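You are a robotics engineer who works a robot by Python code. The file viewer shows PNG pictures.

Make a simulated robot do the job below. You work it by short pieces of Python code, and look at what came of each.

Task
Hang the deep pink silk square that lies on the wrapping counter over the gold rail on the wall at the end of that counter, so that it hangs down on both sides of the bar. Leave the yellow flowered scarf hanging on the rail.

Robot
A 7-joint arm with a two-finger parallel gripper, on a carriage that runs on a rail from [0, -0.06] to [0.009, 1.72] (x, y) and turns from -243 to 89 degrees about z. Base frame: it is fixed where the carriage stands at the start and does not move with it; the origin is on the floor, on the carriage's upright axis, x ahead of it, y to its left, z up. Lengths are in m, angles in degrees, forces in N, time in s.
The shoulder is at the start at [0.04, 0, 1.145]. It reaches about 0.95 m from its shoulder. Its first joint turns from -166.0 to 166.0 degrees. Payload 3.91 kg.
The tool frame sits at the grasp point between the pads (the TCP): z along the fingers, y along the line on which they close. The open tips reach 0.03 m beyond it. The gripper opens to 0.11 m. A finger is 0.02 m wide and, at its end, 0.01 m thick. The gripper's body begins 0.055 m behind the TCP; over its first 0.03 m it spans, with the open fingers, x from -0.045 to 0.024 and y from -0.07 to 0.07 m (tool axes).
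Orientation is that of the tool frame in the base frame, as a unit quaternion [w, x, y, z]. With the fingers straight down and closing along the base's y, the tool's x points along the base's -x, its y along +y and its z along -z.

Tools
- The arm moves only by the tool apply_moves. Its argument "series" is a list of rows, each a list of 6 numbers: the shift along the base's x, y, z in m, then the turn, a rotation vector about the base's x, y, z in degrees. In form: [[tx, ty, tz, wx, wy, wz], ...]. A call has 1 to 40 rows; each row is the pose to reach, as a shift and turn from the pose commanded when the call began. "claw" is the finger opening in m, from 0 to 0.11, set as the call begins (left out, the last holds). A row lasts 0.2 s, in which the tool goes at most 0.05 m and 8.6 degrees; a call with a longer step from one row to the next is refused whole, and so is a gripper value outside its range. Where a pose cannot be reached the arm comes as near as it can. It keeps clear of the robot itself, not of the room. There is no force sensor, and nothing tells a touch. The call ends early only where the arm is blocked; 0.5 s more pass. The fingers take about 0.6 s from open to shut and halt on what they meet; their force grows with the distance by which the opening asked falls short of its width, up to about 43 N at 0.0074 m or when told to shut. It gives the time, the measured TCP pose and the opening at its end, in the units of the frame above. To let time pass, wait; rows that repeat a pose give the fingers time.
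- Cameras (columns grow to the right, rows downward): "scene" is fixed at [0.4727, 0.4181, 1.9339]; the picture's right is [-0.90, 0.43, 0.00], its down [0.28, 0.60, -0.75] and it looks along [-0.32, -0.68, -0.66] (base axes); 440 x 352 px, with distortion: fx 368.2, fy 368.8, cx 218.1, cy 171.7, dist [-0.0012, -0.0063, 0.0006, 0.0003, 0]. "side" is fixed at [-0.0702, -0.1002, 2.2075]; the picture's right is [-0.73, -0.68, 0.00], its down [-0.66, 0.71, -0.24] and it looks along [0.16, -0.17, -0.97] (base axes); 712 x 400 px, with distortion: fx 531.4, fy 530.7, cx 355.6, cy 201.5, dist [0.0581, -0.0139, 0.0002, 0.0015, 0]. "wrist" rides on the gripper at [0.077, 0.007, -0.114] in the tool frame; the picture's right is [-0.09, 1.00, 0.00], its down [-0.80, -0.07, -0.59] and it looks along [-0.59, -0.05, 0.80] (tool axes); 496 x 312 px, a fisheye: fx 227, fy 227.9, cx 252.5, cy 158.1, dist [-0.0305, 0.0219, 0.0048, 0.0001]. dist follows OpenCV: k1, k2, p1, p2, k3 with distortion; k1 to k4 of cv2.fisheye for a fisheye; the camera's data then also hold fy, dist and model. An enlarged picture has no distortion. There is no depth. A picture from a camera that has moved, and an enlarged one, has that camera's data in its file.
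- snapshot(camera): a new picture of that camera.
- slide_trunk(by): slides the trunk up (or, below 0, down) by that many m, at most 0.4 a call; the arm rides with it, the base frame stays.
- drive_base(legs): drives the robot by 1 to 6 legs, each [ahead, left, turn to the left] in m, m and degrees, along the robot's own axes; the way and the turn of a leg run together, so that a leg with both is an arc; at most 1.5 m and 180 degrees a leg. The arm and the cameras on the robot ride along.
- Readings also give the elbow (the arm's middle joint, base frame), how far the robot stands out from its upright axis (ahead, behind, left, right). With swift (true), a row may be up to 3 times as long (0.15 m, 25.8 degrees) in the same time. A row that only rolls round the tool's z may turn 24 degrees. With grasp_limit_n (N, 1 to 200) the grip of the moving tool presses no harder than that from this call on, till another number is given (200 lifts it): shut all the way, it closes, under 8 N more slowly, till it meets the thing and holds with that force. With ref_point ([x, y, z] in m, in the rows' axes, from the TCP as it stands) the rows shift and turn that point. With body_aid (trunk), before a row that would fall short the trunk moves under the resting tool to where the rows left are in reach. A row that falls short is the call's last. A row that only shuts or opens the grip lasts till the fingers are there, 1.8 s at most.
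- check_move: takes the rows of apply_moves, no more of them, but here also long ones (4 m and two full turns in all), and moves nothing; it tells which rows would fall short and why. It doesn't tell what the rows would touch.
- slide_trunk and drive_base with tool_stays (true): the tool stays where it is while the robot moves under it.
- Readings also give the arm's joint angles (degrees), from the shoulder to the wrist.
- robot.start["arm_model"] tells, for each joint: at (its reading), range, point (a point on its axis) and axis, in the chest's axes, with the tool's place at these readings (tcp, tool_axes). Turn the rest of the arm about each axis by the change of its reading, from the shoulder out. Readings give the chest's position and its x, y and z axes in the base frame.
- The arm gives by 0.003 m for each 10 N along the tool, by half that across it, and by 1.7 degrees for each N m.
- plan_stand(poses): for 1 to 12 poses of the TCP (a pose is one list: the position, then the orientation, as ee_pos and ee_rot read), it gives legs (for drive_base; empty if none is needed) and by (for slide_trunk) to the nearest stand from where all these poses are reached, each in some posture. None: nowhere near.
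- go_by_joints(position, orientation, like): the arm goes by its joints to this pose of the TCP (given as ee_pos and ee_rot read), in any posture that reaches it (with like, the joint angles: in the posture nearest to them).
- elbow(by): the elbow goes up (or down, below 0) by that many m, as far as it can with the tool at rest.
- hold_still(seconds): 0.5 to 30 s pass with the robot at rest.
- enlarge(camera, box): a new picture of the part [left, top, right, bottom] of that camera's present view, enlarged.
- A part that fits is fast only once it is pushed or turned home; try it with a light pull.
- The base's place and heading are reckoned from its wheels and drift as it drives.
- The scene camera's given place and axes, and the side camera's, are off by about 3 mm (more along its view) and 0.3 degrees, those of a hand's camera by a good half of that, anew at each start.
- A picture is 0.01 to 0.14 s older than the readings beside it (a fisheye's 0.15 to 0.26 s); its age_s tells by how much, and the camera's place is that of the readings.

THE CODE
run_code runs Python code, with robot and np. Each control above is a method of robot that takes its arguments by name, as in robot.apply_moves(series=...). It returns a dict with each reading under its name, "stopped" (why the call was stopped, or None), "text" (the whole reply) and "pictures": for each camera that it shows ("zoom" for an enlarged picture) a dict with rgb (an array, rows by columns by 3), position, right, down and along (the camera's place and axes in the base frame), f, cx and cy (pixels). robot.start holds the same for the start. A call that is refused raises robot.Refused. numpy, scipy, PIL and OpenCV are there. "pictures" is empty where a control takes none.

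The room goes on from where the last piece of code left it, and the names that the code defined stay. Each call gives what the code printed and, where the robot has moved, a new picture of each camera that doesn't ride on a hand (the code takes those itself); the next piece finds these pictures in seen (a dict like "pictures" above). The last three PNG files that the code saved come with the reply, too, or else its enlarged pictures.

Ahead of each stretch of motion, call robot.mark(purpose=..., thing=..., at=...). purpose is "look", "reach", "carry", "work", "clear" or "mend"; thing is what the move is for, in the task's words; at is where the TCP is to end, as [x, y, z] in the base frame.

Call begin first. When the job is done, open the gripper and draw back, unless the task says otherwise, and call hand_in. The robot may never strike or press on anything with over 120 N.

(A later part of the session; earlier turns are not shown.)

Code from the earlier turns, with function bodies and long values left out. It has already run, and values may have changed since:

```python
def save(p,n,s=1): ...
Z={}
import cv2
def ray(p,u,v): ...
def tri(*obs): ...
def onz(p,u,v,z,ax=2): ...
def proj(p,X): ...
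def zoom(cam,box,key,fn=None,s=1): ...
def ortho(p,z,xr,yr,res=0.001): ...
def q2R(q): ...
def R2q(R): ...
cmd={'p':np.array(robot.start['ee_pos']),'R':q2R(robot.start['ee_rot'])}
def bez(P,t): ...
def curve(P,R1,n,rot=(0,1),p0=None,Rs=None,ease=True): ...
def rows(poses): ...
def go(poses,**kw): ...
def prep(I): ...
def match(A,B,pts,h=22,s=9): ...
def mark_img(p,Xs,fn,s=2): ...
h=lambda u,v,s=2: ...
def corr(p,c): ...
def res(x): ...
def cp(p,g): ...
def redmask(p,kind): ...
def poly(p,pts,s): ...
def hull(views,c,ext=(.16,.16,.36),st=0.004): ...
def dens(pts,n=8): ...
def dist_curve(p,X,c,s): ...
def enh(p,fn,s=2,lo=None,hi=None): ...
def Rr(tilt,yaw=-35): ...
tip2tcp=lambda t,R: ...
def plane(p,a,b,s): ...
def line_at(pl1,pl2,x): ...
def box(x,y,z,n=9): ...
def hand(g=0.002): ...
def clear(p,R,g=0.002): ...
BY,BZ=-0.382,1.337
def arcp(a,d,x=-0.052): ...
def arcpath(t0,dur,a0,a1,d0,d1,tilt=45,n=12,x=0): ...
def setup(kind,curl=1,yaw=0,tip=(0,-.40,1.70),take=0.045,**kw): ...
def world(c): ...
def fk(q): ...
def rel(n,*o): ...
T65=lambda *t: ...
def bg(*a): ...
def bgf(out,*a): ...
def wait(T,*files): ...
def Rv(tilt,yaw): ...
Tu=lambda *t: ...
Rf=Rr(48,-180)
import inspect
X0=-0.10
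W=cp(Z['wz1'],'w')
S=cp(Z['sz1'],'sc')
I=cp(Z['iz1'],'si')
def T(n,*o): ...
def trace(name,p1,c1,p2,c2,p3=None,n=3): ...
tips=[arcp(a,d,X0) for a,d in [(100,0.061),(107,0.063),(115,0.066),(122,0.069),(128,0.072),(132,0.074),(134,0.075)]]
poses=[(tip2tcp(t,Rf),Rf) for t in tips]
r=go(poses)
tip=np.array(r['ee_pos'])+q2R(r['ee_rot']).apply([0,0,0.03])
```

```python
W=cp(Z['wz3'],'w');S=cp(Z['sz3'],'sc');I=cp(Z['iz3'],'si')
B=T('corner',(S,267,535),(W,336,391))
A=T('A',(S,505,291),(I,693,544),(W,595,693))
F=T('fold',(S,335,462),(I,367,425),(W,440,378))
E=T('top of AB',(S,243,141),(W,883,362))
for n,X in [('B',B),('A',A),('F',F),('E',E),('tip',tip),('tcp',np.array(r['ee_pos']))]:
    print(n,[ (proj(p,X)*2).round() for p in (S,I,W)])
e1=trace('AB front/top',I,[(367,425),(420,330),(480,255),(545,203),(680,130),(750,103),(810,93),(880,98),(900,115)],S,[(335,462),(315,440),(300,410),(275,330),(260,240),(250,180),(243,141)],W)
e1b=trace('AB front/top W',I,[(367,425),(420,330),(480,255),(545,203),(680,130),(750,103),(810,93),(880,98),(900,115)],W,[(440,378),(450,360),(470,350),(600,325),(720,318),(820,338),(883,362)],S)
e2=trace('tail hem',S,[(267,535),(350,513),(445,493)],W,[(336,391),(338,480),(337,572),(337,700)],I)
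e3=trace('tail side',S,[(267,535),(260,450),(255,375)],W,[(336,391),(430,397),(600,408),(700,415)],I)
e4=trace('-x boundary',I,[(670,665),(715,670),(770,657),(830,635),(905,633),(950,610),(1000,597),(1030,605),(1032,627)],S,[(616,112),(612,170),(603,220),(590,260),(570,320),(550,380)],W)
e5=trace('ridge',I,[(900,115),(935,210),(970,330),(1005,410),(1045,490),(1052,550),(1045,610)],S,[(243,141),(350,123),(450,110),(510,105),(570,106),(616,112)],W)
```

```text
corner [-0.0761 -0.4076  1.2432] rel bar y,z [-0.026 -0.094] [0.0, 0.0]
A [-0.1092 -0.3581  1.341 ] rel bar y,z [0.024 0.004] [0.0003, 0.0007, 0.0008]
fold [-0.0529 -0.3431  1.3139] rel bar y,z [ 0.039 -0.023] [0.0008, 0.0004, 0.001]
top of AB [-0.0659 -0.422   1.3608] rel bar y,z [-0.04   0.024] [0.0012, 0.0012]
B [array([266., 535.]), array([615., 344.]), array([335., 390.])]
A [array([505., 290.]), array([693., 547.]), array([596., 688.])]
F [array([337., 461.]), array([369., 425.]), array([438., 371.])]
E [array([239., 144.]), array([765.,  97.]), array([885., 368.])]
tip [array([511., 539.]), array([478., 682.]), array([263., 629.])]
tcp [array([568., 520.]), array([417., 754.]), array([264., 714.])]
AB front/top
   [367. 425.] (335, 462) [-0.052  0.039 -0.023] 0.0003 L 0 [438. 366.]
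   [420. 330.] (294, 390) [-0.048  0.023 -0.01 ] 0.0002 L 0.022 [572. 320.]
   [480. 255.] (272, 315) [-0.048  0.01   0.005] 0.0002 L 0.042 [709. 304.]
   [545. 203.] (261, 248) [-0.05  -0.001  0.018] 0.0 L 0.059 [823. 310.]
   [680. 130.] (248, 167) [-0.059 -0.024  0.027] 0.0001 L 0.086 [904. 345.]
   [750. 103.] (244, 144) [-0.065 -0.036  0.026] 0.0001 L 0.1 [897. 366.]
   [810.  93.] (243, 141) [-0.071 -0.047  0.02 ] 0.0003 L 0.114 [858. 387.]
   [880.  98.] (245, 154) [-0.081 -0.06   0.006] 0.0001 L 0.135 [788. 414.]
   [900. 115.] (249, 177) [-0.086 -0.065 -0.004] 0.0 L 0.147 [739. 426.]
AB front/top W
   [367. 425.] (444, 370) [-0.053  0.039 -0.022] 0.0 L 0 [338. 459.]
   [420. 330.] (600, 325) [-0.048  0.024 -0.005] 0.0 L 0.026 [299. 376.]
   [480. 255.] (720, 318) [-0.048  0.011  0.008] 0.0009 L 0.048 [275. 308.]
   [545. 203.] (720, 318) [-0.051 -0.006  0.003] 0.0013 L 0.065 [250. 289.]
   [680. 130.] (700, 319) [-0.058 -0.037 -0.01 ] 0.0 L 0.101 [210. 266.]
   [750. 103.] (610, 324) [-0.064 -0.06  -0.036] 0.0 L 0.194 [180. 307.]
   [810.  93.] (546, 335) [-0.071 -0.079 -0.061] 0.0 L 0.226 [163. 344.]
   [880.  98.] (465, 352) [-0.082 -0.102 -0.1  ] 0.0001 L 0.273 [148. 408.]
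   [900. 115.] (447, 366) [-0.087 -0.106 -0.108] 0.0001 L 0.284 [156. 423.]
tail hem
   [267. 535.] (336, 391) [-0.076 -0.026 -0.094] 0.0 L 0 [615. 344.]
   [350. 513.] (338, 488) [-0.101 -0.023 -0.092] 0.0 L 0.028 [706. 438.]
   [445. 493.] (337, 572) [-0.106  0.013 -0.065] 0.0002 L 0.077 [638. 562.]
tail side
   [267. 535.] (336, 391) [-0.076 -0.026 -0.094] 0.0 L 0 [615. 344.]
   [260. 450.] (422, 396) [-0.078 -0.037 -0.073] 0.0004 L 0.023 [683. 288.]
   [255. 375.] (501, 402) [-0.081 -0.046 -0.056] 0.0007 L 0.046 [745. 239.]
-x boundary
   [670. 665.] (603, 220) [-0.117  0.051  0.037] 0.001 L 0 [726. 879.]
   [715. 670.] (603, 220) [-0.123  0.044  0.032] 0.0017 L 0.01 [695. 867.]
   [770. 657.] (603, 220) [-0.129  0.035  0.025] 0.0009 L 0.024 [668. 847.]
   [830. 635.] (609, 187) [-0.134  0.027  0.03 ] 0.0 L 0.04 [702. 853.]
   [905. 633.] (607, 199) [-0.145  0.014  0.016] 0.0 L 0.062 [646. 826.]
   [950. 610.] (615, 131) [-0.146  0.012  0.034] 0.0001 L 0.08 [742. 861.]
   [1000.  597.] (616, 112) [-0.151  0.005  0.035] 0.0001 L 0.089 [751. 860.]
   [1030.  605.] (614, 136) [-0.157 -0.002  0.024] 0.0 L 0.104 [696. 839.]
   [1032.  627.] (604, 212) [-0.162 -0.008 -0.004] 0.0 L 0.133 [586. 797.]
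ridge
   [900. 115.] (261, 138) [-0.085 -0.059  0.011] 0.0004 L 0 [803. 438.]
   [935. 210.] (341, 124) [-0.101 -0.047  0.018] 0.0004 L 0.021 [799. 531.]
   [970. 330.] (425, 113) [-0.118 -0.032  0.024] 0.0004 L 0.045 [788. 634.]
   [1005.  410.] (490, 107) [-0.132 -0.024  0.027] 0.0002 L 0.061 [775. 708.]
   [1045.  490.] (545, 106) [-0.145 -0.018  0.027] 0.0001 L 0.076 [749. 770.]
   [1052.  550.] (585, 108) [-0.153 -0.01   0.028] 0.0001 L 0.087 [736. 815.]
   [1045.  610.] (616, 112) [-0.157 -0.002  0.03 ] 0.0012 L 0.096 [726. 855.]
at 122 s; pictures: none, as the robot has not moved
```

```python
zoom('wrist',[235,95,305,165],'wz4')
zoom('scene',[250,95,290,135],'sz4')
zoom('side',[445,215,505,260],'iz4')
for k,f in [('wz4','a.png'),('sz4','b.png'),('iz4','c.png')]:
    print(Z[k]['rgb'].shape); enh(Z[k],f,2,lo=0)
s=open('cs2.py').read();print(s[:s.index('def run')][:5200]);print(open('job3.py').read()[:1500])
```

```text
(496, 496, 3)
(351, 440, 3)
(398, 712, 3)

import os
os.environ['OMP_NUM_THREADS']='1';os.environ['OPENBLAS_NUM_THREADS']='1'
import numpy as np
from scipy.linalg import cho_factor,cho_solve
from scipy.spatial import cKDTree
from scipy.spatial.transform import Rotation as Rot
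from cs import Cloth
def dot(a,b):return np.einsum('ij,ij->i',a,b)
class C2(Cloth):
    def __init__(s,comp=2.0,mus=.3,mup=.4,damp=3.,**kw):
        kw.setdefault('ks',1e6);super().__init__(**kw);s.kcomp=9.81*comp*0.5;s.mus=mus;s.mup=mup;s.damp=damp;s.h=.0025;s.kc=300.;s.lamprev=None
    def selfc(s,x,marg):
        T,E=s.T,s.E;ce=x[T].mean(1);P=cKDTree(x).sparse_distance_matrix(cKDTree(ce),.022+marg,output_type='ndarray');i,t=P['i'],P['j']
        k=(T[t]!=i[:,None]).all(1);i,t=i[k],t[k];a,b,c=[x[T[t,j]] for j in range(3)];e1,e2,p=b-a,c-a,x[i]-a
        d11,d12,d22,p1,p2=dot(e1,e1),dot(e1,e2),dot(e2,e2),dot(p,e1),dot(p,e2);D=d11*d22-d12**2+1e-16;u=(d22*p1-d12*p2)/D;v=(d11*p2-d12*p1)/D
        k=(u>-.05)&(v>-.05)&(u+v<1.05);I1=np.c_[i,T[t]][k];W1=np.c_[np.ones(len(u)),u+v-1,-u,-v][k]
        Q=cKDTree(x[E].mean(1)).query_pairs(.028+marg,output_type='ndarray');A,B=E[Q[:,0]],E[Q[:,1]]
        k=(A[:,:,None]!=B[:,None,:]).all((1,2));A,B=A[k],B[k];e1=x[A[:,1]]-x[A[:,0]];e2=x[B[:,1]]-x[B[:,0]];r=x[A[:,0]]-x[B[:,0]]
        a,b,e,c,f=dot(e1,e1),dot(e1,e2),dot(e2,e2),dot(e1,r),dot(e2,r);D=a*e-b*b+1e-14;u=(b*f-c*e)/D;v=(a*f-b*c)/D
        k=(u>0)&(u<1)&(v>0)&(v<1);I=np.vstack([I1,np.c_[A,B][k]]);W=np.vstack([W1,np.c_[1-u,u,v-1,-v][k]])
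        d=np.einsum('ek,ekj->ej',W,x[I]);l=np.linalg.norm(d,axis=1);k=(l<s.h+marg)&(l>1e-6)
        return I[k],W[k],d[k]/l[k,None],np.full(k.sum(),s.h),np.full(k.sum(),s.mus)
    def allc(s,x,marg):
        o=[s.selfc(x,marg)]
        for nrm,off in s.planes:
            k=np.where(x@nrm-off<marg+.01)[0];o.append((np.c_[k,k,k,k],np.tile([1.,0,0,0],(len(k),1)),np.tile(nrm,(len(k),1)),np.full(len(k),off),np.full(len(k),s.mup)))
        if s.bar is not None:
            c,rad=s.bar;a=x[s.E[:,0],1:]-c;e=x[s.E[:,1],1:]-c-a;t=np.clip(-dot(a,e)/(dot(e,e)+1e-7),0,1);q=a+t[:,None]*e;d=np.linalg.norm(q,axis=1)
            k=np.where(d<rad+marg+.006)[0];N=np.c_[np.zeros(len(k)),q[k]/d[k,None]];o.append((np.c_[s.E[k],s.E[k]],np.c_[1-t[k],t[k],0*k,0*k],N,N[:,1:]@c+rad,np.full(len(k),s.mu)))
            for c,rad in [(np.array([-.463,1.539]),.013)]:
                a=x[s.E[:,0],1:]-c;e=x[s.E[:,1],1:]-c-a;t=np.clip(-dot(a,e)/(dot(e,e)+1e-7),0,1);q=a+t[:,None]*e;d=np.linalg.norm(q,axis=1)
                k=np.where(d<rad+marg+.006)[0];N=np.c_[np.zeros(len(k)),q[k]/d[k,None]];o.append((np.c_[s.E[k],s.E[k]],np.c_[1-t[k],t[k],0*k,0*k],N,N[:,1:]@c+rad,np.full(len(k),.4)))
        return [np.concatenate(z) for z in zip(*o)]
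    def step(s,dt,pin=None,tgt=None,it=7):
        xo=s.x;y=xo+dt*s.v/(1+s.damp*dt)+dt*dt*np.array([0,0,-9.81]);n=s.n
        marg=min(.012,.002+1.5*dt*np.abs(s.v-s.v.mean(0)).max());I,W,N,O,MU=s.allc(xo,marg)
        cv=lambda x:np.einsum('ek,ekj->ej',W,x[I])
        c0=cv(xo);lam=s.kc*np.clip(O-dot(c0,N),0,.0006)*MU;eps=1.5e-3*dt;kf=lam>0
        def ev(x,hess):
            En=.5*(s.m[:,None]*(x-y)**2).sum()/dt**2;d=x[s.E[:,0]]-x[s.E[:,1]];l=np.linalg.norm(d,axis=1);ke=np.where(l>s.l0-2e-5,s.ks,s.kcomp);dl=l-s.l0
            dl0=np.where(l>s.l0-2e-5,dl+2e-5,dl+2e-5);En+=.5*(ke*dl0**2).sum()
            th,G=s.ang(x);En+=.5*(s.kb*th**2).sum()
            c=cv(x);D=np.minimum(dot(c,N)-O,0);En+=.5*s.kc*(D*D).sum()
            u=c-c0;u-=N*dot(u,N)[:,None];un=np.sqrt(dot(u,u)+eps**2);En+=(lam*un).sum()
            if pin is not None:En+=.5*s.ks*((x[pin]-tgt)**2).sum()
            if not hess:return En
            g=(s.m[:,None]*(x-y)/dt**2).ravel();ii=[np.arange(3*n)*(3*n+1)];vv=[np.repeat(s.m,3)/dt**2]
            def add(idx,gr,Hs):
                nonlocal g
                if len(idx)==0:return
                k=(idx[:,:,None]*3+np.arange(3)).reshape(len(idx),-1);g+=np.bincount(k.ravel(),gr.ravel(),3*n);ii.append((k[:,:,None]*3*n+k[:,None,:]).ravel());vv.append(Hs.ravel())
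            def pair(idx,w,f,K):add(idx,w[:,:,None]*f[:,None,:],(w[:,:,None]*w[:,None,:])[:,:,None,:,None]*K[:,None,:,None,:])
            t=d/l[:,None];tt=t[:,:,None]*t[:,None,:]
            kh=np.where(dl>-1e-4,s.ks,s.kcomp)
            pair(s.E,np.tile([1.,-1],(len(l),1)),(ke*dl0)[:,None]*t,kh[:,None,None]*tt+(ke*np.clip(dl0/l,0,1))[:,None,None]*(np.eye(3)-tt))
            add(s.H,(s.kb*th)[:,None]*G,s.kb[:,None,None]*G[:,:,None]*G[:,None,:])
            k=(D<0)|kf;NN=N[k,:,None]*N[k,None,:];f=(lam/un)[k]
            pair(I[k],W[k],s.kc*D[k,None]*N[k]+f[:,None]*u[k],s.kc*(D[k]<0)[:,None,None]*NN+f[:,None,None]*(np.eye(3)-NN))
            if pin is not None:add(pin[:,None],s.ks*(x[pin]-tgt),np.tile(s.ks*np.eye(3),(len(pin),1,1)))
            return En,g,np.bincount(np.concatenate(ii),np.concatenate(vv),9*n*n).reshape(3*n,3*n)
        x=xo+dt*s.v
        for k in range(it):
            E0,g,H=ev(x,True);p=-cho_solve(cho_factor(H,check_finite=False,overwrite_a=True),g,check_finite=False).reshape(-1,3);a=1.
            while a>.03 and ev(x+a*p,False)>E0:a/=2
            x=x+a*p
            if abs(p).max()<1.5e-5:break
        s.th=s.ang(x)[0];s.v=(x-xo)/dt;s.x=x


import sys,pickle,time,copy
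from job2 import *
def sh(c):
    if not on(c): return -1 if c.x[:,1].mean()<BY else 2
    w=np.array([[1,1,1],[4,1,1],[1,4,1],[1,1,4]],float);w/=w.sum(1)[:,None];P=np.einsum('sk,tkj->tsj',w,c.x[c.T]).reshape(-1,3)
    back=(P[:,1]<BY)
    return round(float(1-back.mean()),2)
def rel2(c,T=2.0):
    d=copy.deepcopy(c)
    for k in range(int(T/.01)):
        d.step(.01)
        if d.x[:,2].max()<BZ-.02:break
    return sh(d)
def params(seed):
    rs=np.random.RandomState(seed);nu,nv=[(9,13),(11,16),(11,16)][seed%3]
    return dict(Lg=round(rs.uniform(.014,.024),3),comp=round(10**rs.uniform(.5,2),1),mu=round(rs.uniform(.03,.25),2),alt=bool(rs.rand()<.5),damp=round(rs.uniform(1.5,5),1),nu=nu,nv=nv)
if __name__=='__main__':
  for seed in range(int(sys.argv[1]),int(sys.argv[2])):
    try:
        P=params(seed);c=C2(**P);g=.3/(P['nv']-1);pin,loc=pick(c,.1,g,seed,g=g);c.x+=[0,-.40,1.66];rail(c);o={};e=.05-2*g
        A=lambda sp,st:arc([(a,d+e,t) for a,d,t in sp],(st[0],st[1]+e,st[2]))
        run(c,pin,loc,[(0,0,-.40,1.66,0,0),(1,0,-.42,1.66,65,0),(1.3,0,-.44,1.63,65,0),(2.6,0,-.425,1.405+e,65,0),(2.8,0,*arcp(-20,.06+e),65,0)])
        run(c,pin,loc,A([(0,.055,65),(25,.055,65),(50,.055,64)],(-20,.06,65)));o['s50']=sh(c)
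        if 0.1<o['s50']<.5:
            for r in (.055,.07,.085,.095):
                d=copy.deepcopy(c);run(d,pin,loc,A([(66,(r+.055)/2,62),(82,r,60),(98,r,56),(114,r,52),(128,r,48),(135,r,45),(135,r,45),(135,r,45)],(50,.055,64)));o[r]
at 122 s; pictures: a.png, b.png, c.png
```

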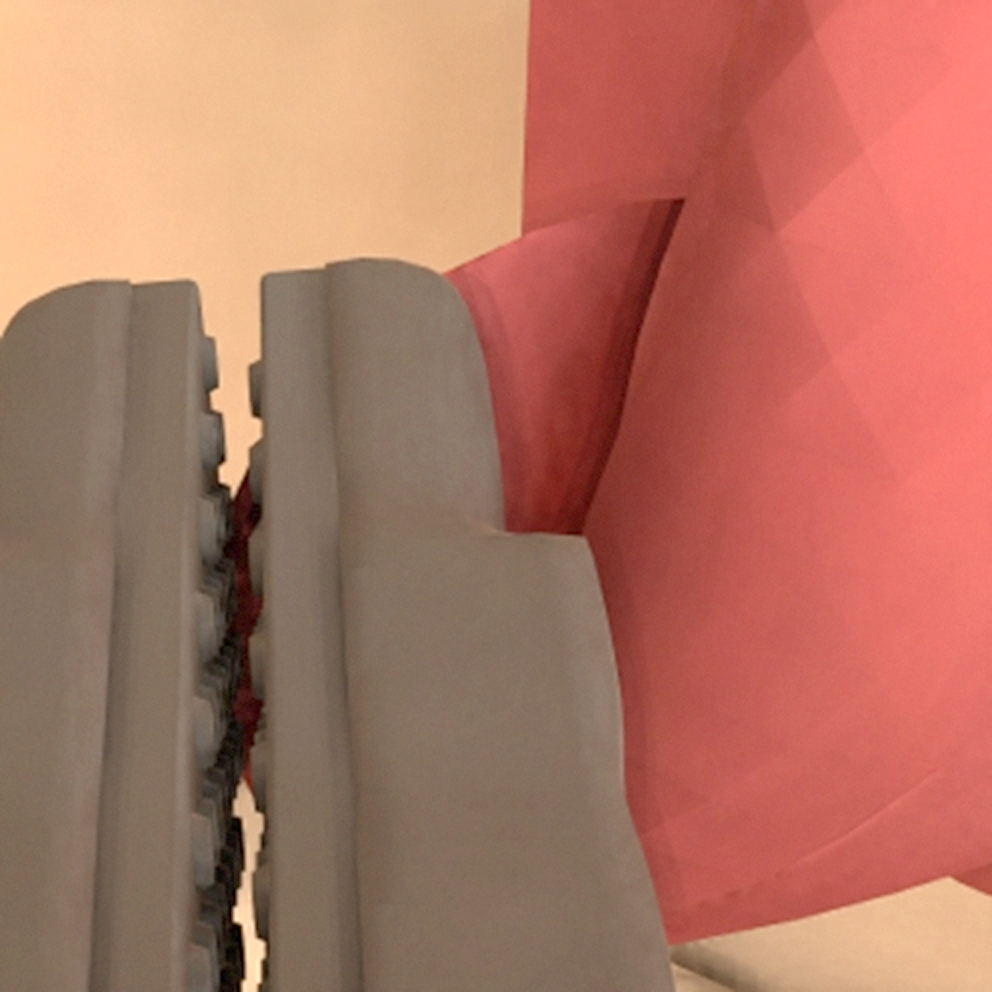

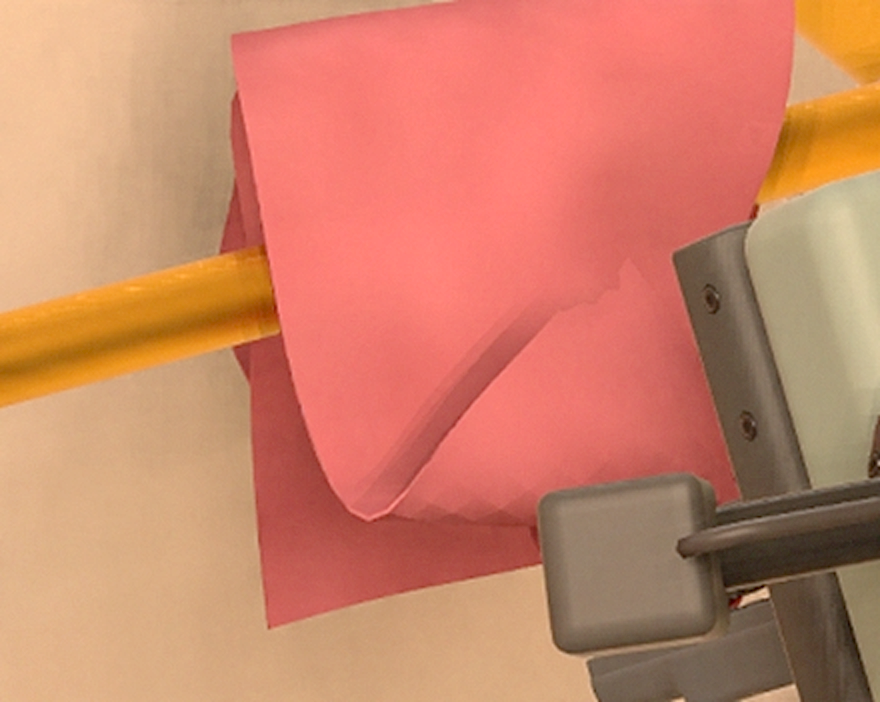

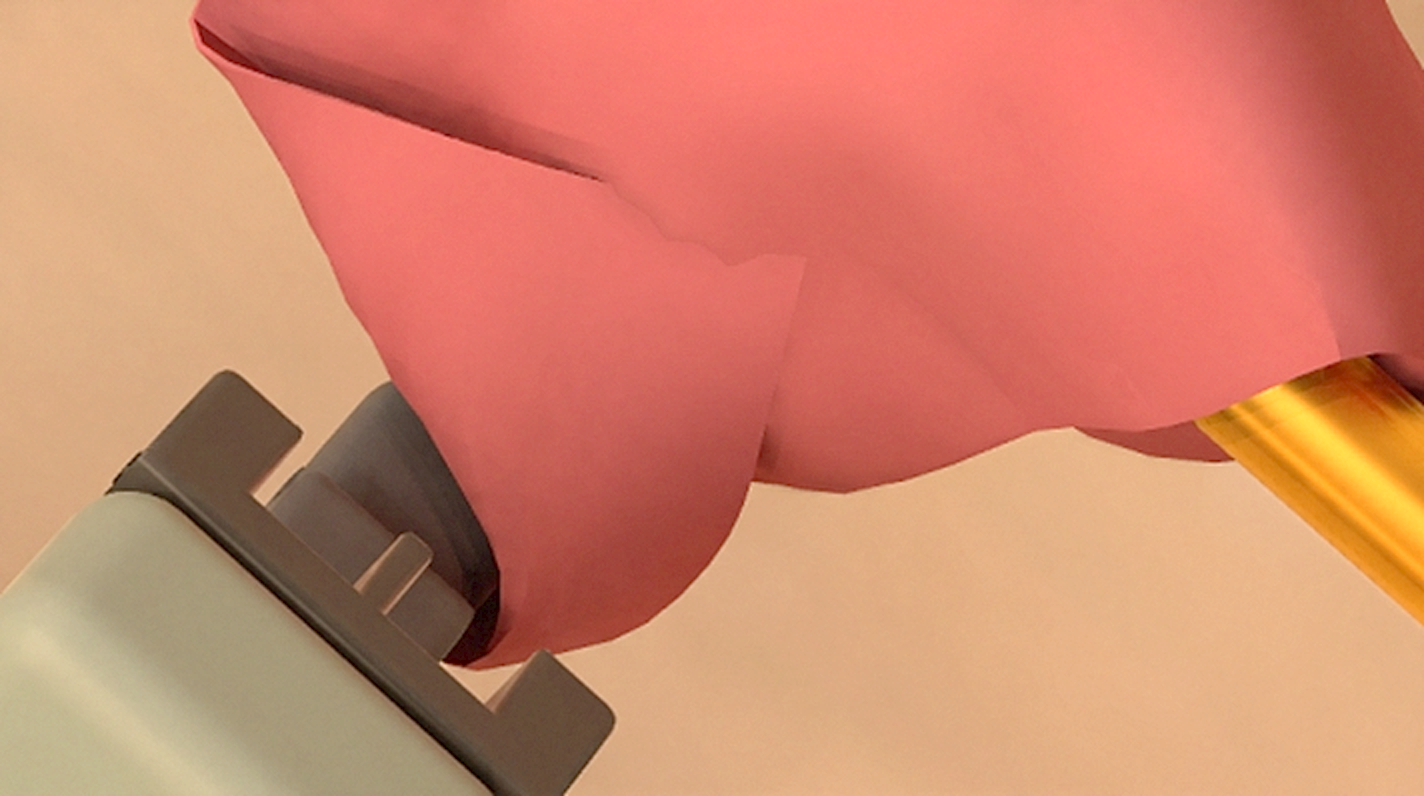

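```python
s=open('cs.py').read();print(s[:2600]);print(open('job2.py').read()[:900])
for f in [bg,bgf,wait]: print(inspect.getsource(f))
W4=cp(Z['wz4'],'w');S4=cp(Z['sz4'],'sc');I4=cp(Z['iz4'],'si')
e=trace('dark bit',S4,[(529,527),(533,537),(539,549)],W4,[(445,275),(525,235),(600,205),(685,198)],I4,n=1)
e=trace('hem A half',I,[(693,544),(680,610),(660,690),(630,730),(570,757),(520,765)],W,[(595,693),(520,718),(445,743),(372,758)],S)
for z in (-0.05,-0.07,-0.09): print(z,onz(I,*h(915,652),BZ+z)-[0,BY,BZ],onz(I,*h(845,638),BZ+z)-[0,BY,BZ])
e=trace('crease front',I,[(670,665),(715,670),(770,657),(830,635),(870,638),(905,633)],W,[(447,745),(500,762),(560,785),(600,812)],S)
```

```text
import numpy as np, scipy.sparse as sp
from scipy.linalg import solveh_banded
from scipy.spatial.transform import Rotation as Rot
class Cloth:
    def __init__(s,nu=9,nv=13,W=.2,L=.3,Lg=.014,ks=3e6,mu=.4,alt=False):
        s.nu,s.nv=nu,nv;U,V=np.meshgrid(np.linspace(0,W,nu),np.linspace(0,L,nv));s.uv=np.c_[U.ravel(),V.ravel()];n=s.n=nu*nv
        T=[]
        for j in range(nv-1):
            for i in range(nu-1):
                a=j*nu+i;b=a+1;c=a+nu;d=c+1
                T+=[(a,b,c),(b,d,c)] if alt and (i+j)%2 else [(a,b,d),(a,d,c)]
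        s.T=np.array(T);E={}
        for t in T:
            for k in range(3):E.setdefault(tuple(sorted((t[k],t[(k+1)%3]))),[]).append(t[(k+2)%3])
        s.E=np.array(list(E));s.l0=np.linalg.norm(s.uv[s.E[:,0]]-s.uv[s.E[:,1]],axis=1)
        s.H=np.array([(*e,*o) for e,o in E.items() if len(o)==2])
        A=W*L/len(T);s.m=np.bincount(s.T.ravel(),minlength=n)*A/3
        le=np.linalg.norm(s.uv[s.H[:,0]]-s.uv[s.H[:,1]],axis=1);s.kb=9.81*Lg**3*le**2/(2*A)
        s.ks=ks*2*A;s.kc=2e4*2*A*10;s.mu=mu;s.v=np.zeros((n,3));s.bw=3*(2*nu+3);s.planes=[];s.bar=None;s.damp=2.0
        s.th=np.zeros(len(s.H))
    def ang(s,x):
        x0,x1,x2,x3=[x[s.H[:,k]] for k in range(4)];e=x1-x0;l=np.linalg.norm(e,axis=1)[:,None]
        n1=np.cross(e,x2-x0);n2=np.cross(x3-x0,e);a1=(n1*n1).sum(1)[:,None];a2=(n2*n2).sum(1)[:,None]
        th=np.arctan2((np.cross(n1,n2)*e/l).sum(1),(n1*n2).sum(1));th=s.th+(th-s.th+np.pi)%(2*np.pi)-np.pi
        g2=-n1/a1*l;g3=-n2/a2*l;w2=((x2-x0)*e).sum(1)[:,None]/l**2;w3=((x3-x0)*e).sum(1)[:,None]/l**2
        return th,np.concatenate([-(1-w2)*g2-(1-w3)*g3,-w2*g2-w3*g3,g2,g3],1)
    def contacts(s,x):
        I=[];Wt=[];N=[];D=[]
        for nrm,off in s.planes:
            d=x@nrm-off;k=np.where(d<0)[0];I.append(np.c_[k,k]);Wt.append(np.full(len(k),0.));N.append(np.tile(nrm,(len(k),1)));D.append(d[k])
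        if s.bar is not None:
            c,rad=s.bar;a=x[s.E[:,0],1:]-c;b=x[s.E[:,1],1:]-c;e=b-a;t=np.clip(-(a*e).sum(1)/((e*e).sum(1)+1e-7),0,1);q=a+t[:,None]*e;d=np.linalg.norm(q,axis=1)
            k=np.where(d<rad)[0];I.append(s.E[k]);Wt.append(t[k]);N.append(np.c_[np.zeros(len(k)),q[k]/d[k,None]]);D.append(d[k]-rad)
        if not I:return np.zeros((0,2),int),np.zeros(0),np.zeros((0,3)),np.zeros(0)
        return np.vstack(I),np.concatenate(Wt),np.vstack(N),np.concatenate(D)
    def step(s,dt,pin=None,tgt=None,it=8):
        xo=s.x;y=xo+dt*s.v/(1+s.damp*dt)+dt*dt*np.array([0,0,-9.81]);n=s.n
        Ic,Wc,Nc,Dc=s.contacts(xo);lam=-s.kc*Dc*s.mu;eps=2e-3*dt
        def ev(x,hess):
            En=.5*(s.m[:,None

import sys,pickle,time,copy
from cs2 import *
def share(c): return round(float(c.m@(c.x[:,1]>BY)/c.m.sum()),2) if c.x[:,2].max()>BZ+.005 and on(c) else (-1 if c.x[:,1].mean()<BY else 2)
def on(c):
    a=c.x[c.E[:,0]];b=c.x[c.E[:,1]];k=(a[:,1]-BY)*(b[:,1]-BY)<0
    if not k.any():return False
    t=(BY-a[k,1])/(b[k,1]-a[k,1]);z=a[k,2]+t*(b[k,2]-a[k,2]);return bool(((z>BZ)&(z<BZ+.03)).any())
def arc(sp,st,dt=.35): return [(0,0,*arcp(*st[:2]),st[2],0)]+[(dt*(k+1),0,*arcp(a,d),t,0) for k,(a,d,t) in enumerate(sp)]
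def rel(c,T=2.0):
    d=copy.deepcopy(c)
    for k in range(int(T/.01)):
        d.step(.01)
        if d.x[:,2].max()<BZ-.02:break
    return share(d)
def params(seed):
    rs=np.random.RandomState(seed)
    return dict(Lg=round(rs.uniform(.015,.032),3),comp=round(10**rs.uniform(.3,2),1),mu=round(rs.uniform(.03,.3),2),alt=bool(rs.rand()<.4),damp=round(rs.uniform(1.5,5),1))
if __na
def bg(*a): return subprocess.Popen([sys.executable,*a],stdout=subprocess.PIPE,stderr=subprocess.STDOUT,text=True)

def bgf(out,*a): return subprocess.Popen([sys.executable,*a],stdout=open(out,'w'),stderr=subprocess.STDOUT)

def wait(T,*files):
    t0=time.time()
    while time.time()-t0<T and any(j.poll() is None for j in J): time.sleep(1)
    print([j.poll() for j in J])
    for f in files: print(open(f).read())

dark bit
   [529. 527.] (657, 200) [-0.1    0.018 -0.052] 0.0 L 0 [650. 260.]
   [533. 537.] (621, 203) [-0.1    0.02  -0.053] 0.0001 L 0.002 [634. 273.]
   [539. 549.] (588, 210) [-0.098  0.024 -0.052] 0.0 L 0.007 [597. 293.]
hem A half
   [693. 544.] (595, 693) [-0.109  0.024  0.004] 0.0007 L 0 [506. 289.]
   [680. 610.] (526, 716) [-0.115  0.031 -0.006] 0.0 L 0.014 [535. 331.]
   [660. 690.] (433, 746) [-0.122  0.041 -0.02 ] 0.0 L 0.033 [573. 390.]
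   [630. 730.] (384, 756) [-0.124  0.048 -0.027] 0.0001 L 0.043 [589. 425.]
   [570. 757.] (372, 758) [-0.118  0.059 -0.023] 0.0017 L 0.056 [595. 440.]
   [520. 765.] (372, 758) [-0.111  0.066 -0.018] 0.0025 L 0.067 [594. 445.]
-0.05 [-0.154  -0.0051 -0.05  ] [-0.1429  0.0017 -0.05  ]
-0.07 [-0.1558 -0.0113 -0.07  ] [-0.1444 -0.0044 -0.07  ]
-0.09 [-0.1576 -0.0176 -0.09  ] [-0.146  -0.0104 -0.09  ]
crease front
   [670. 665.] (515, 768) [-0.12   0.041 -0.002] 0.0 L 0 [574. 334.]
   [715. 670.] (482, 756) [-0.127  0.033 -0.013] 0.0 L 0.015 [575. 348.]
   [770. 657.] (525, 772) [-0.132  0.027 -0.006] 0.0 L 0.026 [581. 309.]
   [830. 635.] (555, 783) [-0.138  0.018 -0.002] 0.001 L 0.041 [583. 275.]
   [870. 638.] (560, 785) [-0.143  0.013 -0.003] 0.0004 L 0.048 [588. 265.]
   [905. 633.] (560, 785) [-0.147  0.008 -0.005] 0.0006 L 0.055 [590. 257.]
at 122 s; pictures: none, as the robot has not moved
```

```python
for z in (-0.093,-0.12): print(z,(proj(W,np.array([-0.16,BY-0.018,BZ+z]))*2).round())
s=open('cs2.py').read()
s=s.replace(".5*s.ks*((x[pin]-tgt)**2).sum()",".5*(s.kp[:,None]*(x[pin]-tgt)**2).sum()").replace("add(pin[:,None],s.ks*(x[pin]-tgt),np.tile(s.ks*np.eye(3),(len(pin),1,1)))","add(pin[:,None],s.kp[:,None]*(x[pin]-tgt),s.kp[:,None,None]*np.eye(3))")
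open('cs3.py','w').write(s)
job='''
import sys,copy,cv2,pickle
from cs3 import *
from job3 import sh,on
from scipy.optimize import least_squares
O=np.array([0,BY,BZ])
def along(P,f):
    P=np.array(P,float);s=np.r_[0,np.cumsum(np.linalg.norm(np.diff(P,axis=0),axis=1))];s/=s[-1];return np.c_[[np.interp(f,s,P[:,i]) for i in range(3)]].T
AB=[(-.109,.026,.006),(-.08,.032,-.004),(-.053,.041,-.023),(-.048,.023,-.01),(-.048,.012,.007),(-.05,-.001,.02),(-.059,-.024,.029),(-.071,-.047,.021),(-.081,-.06,.006),(-.086,-.067,-.004),(-.085,-.064,-.035),(-.082,-.052,-.058),(-.08,-.036,-.085)]
def init(c,hyp,apex):
    nu,nv=c.nu,c.nv;m=nu//2;v=np.linspace(0,.3,nv);ab=along(AB,v/.3)
    if apex==0: K=[(0,-.112,.06,-.04),(.025,-.108,.072,-.038),(.05,-.108,.056,-.05),(.075,-.118,.045,-.032),(.1,-.129,.031,-.014),(.125,-.141,.018,.006),(.15,-.152,.002,.028),(.175,-.16,-.014,.008),(.3,-.16,-.02,-.115)]
    else: K=[(0,-.112,.06,-.04),(.025,-.108,.072,-.038),(.05,-.108,.056,-.052),(.075,-.118,.04,-.05),(.1,-.126,.036,-.028),(.125,-.135,.024,-.01),(.15,-.145,.014,.01),(.175,-.153,0,.031),(.2,-.16,-.014,.008),(.3,-.16,-.02,-.092)]
    K=np.array(K);cr=np.c_[[np.interp(v,K[:,0],K[:,i+1]) for i in range(3)]].T
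    X=np.zeros((nv,nu,3))
    for i in range(m+1):X[:,i]=ab*(1-i/m)+cr*i/m
    X[0,:m+1]=along([AB[0],(-.116,.034,-.004),(-.122,.048,-.016),(-.116,.066,-.02),K[0,1:]],np.arange(m+1)/m)
    X[1,1:m]+=[0,.01,0]
    w=np.zeros((nv,nu));w[:,0]=1;w[:,m]=.6;w[0,:m+1]=1
    N=np.cross(np.gradient(X[:,:m+1],axis=0),np.gradient(X[:,:m+1],axis=1));N/=np.linalg.norm(N,axis=2)[...,None]
    j=int(.6*nv)
    if N[j,1,2]>0:N=-N
    for i in range(1,m+1):X[:,m+i]=X[:,m-i]+.0045*N[:,m-i]
    # free C flap, v<.1
    j0=int(round(.1/(.3/(nv-1))));Ct=np.array([(-.10,.012,-.10),(-.09,-.002,-.03),(-.06,.03,-.09)][hyp])
    for j in range(j0):
        f=j/j0;e=Ct*(1-f)+X[j0,-1]*f+np.array([.01,.005,-.03 if hyp==1 else 0])*np.sin(np.pi*f)
        for i in range(1,m+1):X[j,m+i]=X[j,m]*(1-i/m)+e*i/m+[0,-.004,-.004]
    X[-1,-1]=(-.076,-.026,-.094);w[-1,-1]=1;w[j0:,-1]=np.maximum(w[j0:,-1],.3)
    x0=X.reshape(-1,3);w=w.ravel()+.12
    def res(z):
        x=z.reshape(-1,3);a=x[c.E[:,0],1:];e=x[c.E[:,1],1:]-a;t=np.clip(-dot(a,e)/(dot(e,e)+1e-7),0,1);d=np.linalg.norm(a+t[:,None]*e,axis=1)
        return np.r_[(w[:,None]*(x-x0)).ravel(),2*(np.linalg.norm(x[c.E[:,0]]-x[c.E[:,1]],axis=1)-c.l0),3*np.minimum(d-.0095,0)]
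    x=least_squares(res,x0.ravel(),max_nfev=25).x.reshape(-1,3)
    c.x=x+O;c.th=np.zeros(len(c.H));c.th=c.ang(c.x)[0]
    k=np.abs(c.uv[c.H[:,0],0]-.1)+np.abs(c.uv[c.H[:,1],0]-.1)<1e-6
    big=k&(np.abs(c.th)>2)
    return x0+O,w
if __name__=='__main__':
  ims=[]
  for seed in range(int(sys.argv[1]),int(sys.argv[2])):
    rs=np.random.RandomState(seed);P=dict(Lg=round(rs.uniform(.013,.024),3),comp=round(10**rs.uniform(1,2.5),1),mu=round(rs.uniform(.05,.22),2),alt=bool(rs.rand()<.5),damp=round(rs.uniform(1.5,5),1))
    hyp=seed%3;apex=(seed//3)%2;c=C2(**P);c.h=.0015;rail(c);x0,w=init(c,hyp,apex);fr=[c.x.copy()];o={}
    al=np.arange(c.n);pin=np.array([4,13,22]);tg=c.x.copy()
    for k in range(60):
        c.kp=c.m*w*4e3*max(0,1-k/50)**2+1e-9;c.kp[pin]=c.ks*.01;c.step(.01,al,tg);c.v*=.7
    fr.append(c.x.copy());c.kp=np.full(3,c.ks*.01)
    for k in range(80):c.step(.01,pin,tg[pin])
    fr.append(c.x.copy());o['held']=sh(c);o['rms']=round(float(np.sqrt(((c.x-x0)[w>.4]**2).sum(1).mean())),3)
    for k in range(200):
        c.step(.01)
        if k in (10,25,50):fr.append(c.x.copy())
        if c.x[:,2].max()<BZ-.03:break
    o['rel']=sh(c);b=c.x[:,1]<BY;o['low']=[round(float(BZ-c.x[q,2].min()),3) if q.any() else None for q in (~b,b)]
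    fr.append(c.x.copy())
    while len(fr)<7:fr.append(fr[-1])
    print(seed,hyp,apex,*P.values(),o,flush=True);ims.append(draw([f+[.11,0,0] for f in fr],c.T,sc=450,W=130,Hh=130));cv2.imwrite('j5_%s.jpg'%sys.argv[1],np.vstack(ims))
'''
open('job5.py','w').write(job)
J=[bgf('o5a.txt','job5.py','0','6'),bgf('o5b.txt','job5.py','6','12')]
wait(100,'o5a.txt','o5b.txt')
```

```text
-0.093 [332. 672.]
-0.12 [270. 649.]
[0, 0]
0 0 0 0.019 118.2 0.15 False 3.0 {'held': 0.5, 'rms': 0.026, 'rel': 0.51, 'low': [0.103, 0.122]}
1 1 0 0.018 120.4 0.05 True 2.0 {'held': 0.43, 'rms': 0.045, 'rel': 0.43, 'low': [0.131, 0.134]}
2 2 0 0.018 10.9 0.14 True 3.0 {'held': 0.47, 'rms': 0.035, 'rel': 0.47, 'low': [0.131, 0.139]}
3 0 1 0.019 115.4 0.1 False 4.6 {'held': 0.52, 'rms': 0.031, 'rel': 0.57, 'low': [0.127, 0.125]}
4 1 1 0.024 66.2 0.22 False 3.9 {'held': 0.48, 'rms': 0.026, 'rel': 0.5, 'low': [0.088, 0.119]}
5 2 1 0.015 202.3 0.09 False 3.2 {'held': 0.45, 'rms': 0.018, 'rel': 0.46, 'low': [0.104, 0.109]}

6 0 0 0.023 31.5 0.19 True 1.9 {'held': 0.41, 'rms': 0.025, 'rel': 0.41, 'low': [0.122, 0.117]}
7 1 0 0.014 147.9 0.12 False 4.9 {'held': 0.47, 'rms': 0.029, 'rel': 0.51, 'low': [0.11, 0.119]}
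8 2 0 0.023 283.7 0.2 False 2.3 {'held': 0.47, 'rms': 0.027, 'rel': 0.49, 'low': [0.105, 0.124]}
9 0 1 0.013 56.6 0.13 True 2.0 {'held': 0.52, 'rms': 0.04, 'rel': 0.52, 'low': [0.104, 0.117]}
10 1 1 0.021 10.7 0.16 False 3.2 {'held': 0.5, 'rms': 0.03, 'rel': 0.49, 'low': [0.091, 0.12]}
11 2 1 0.015 10.7 0.13 False 3.0 {'held': 0.48, 'rms': 0.037, 'rel': 0.45, 'low': [0.114, 0.133]}
at 122 s; pictures: none, as the robot has not moved
```

```python
im=np.hstack([cv2.imread('j5_0.jpg'),cv2.imread('j5_6.jpg')]);cv2.imwrite('a.png',im)
p0=cmd['p'].copy()
for d in [(0,0.03,-0.01),(0.01,0.06,-0.015),(0.015,0.10,0),(0.02,0.15,0.03),(0.02,0.18,0.08)]:
    print(d,robot.check_move(series=[list(d)+[0,0,0]])['text'].split('\n')[0])
```

```text
(0, 0.03, -0.01) every row is in reach
(0.01, 0.06, -0.015) every row is in reach
(0.015, 0.1, 0) every row is in reach
(0.02, 0.15, 0.03) every row is in reach
(0.02, 0.18, 0.08) every row is in reach
at 122 s; pictures: scene, side, a.png
```

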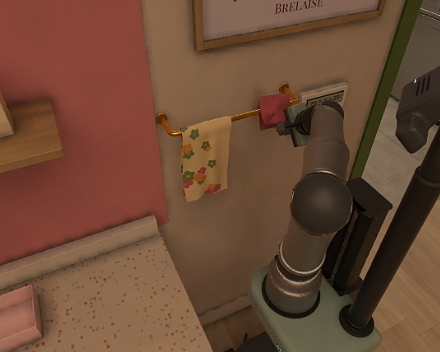

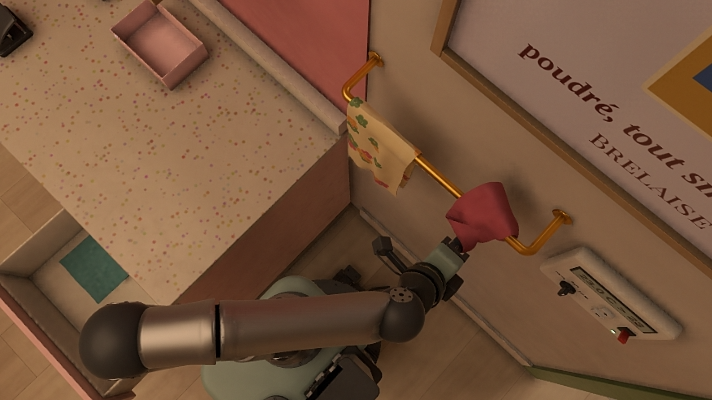

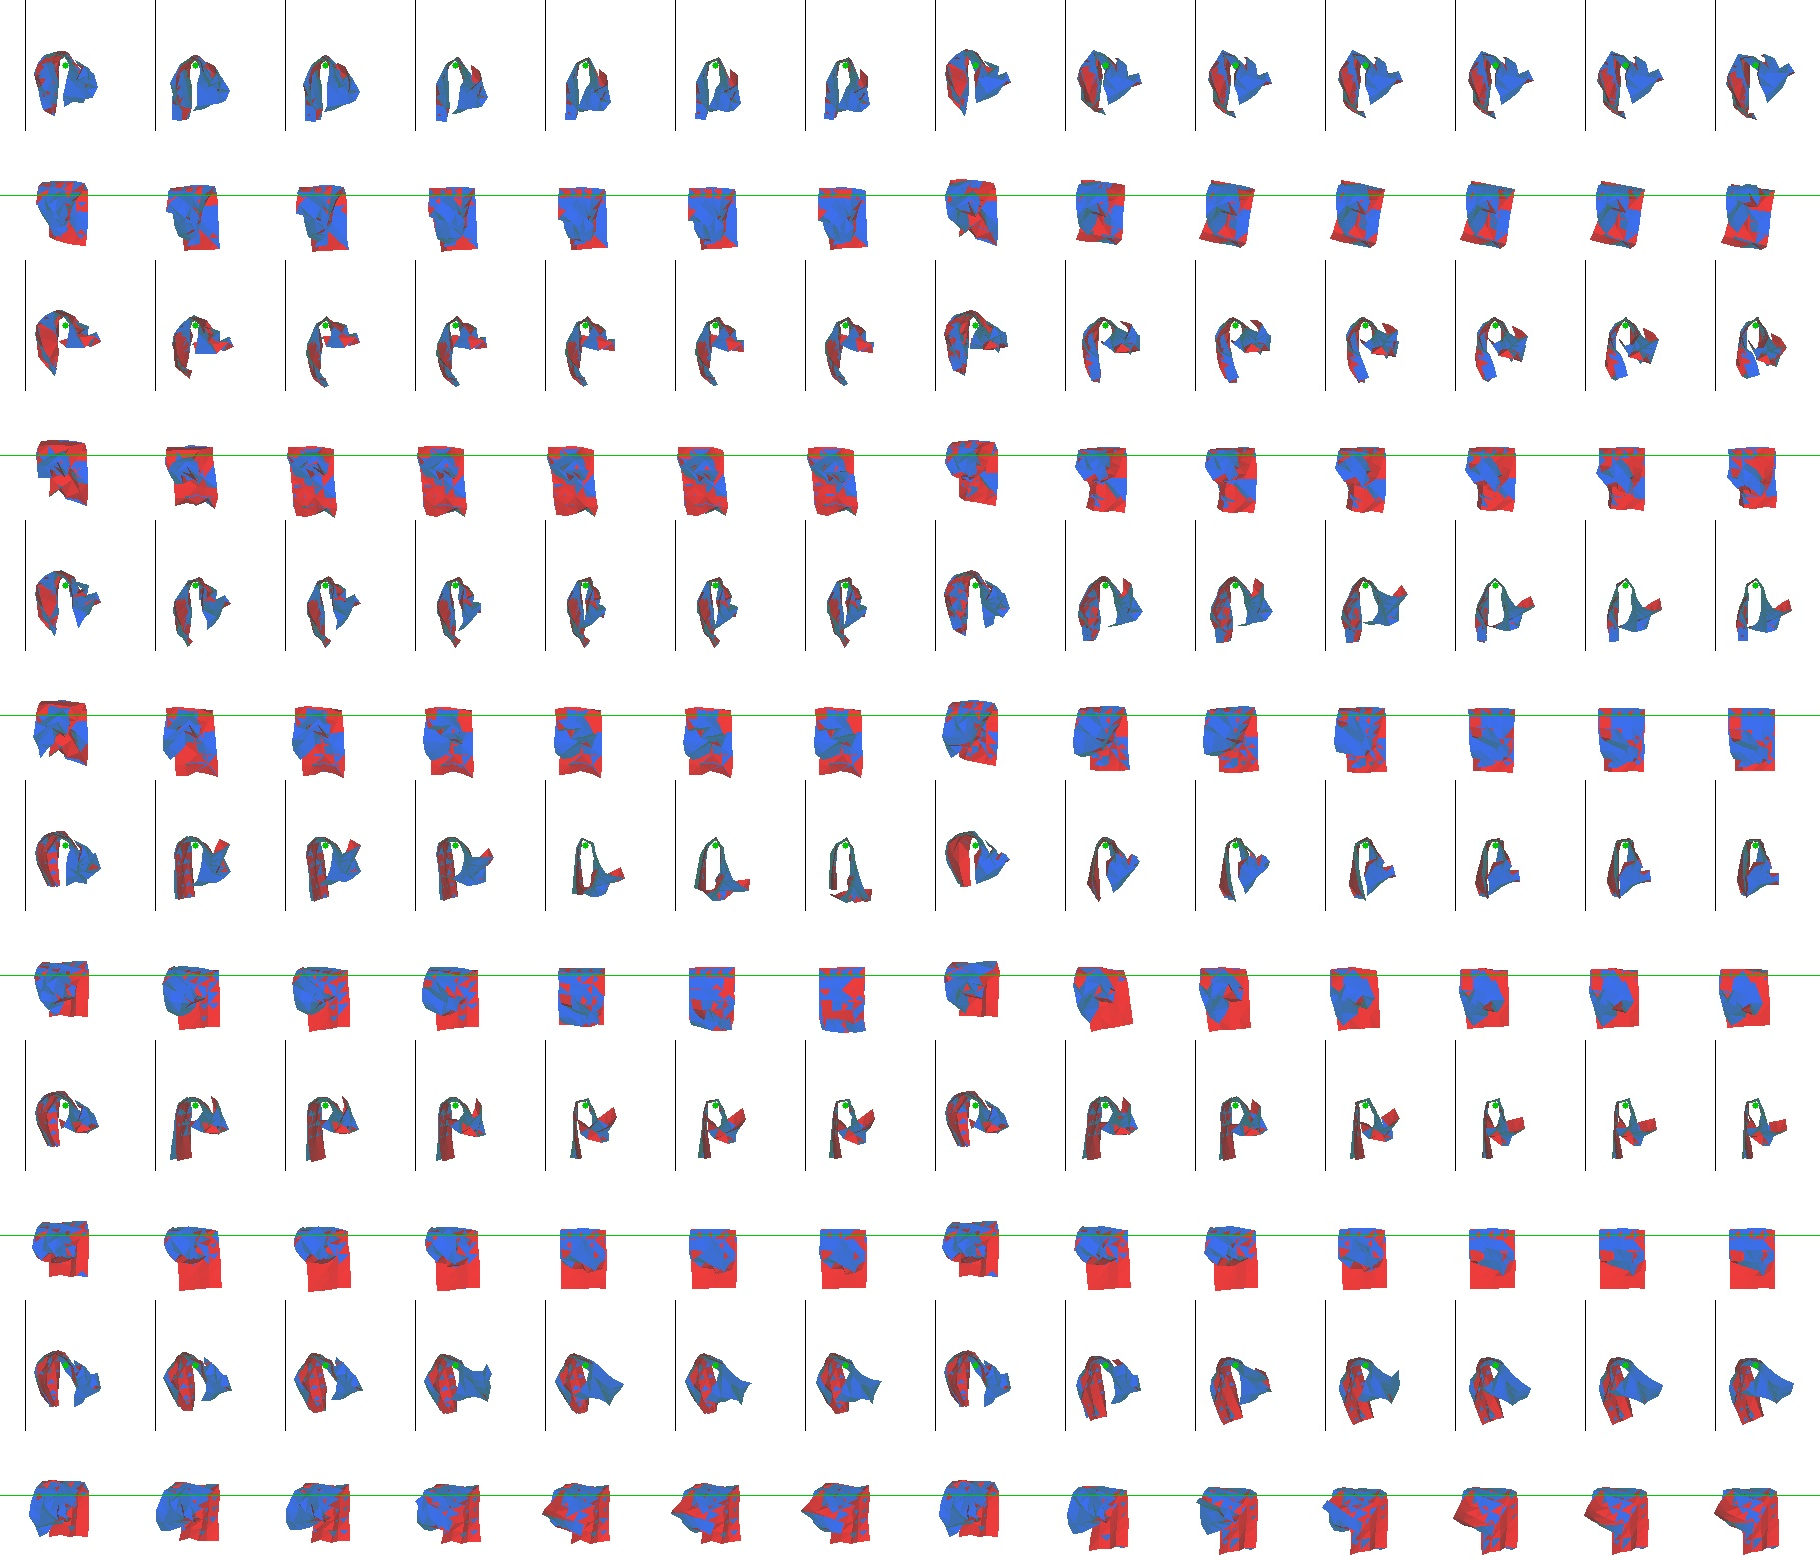

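```python
p0=cmd['p'].copy()
offs=[(0.002,0.005,-0.003),(0.004,0.015,-0.007),(0.008,0.031,-0.011),(0.011,0.051,-0.012),(0.014,0.074,-0.008),(0.015,0.097,0.002),(0.015,0.112,0.012)]
poses=[(p0+np.array(d),Rf) for d in offs]
ck=robot.check_move(series=rows(poses))['text'];print(ck)
assert 'every row' in ck
robot.mark(purpose='clear',thing='deep pink silk square',at=[float(v) for v in poses[-1][0]])
r=go([(p0,Rf)],claw=0.024)
assert r['finger_gap']>0.015
r=go(poses)
zoom('wrist',[150,10,400,190],'wz5')
zoom('scene',[225,80,315,170],'sz5')
zoom('side',[435,172,530,256],'iz5')
for k,f in [('wz5','a.png'),('sz5','b.png'),('iz5','c.png')]:
    enh(Z[k],f,2 if k!='iz5' else 1)
```

```text
every row is in reach
t: 123.0
ee_pos: [-0.0988, -0.3054, 1.3057]
ee_rot: [0.407, 0.913, -0.001, -0.001]
finger_gap: 0.0236
joint angles: [131.2, -29.0, -0.5, 133.6, 43.9, 44.9, 24.9]
elbow: [0.1379, 0.1135, 1.4954]
joints allow a turn about the tool's z of: [160.0, -150.0]
trunk travel left (down, up): [-0.59, 0.0]
robot x, y, heading: [-0.0022, -0.0002, -0.1]
stands out: [0.216, 0.209, 1.931, 0.343]
chest position: [0.0, -0.0001, 1.1464]
chest axes: [[1.0, 0.0, 0.0], [0.0, 1.0, 0.0], [0.0, 0.0, 1.0]]
stopped None err [0.0012 0.0004 0.0007] [-0.05  0.06 -0.15]
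t: 125.1
ee_pos: [-0.0849, -0.1951, 1.3187]
ee_rot: [0.407, 0.913, -0.002, -0.002]
finger_gap: 0.0236
joint angles: [136.5, -44.6, -10.4, 138.0, 35.8, 60.7, 23.5]
elbow: [0.2082, 0.17, 1.4455]
joints allow a turn about the tool's z of: [160.0, -100.0]
trunk travel left (down, up): [-0.59, 0.0]
robot x, y, heading: [-0.0022, -0.0002, -0.1]
stands out: [0.29, 0.209, 1.931, 0.27]
chest position: [0.0, -0.0002, 1.146]
chest axes: [[1.0, 0.0, 0.0], [0.0, 1.0, 0.0001], [0.0, -0.0001, 1.0]]
stopped None err [ 0.0001 -0.0013  0.0017] [-0.05  0.12 -0.3 ]
at 127 s; pictures: scene, side, a.png, b.png, c.png
```

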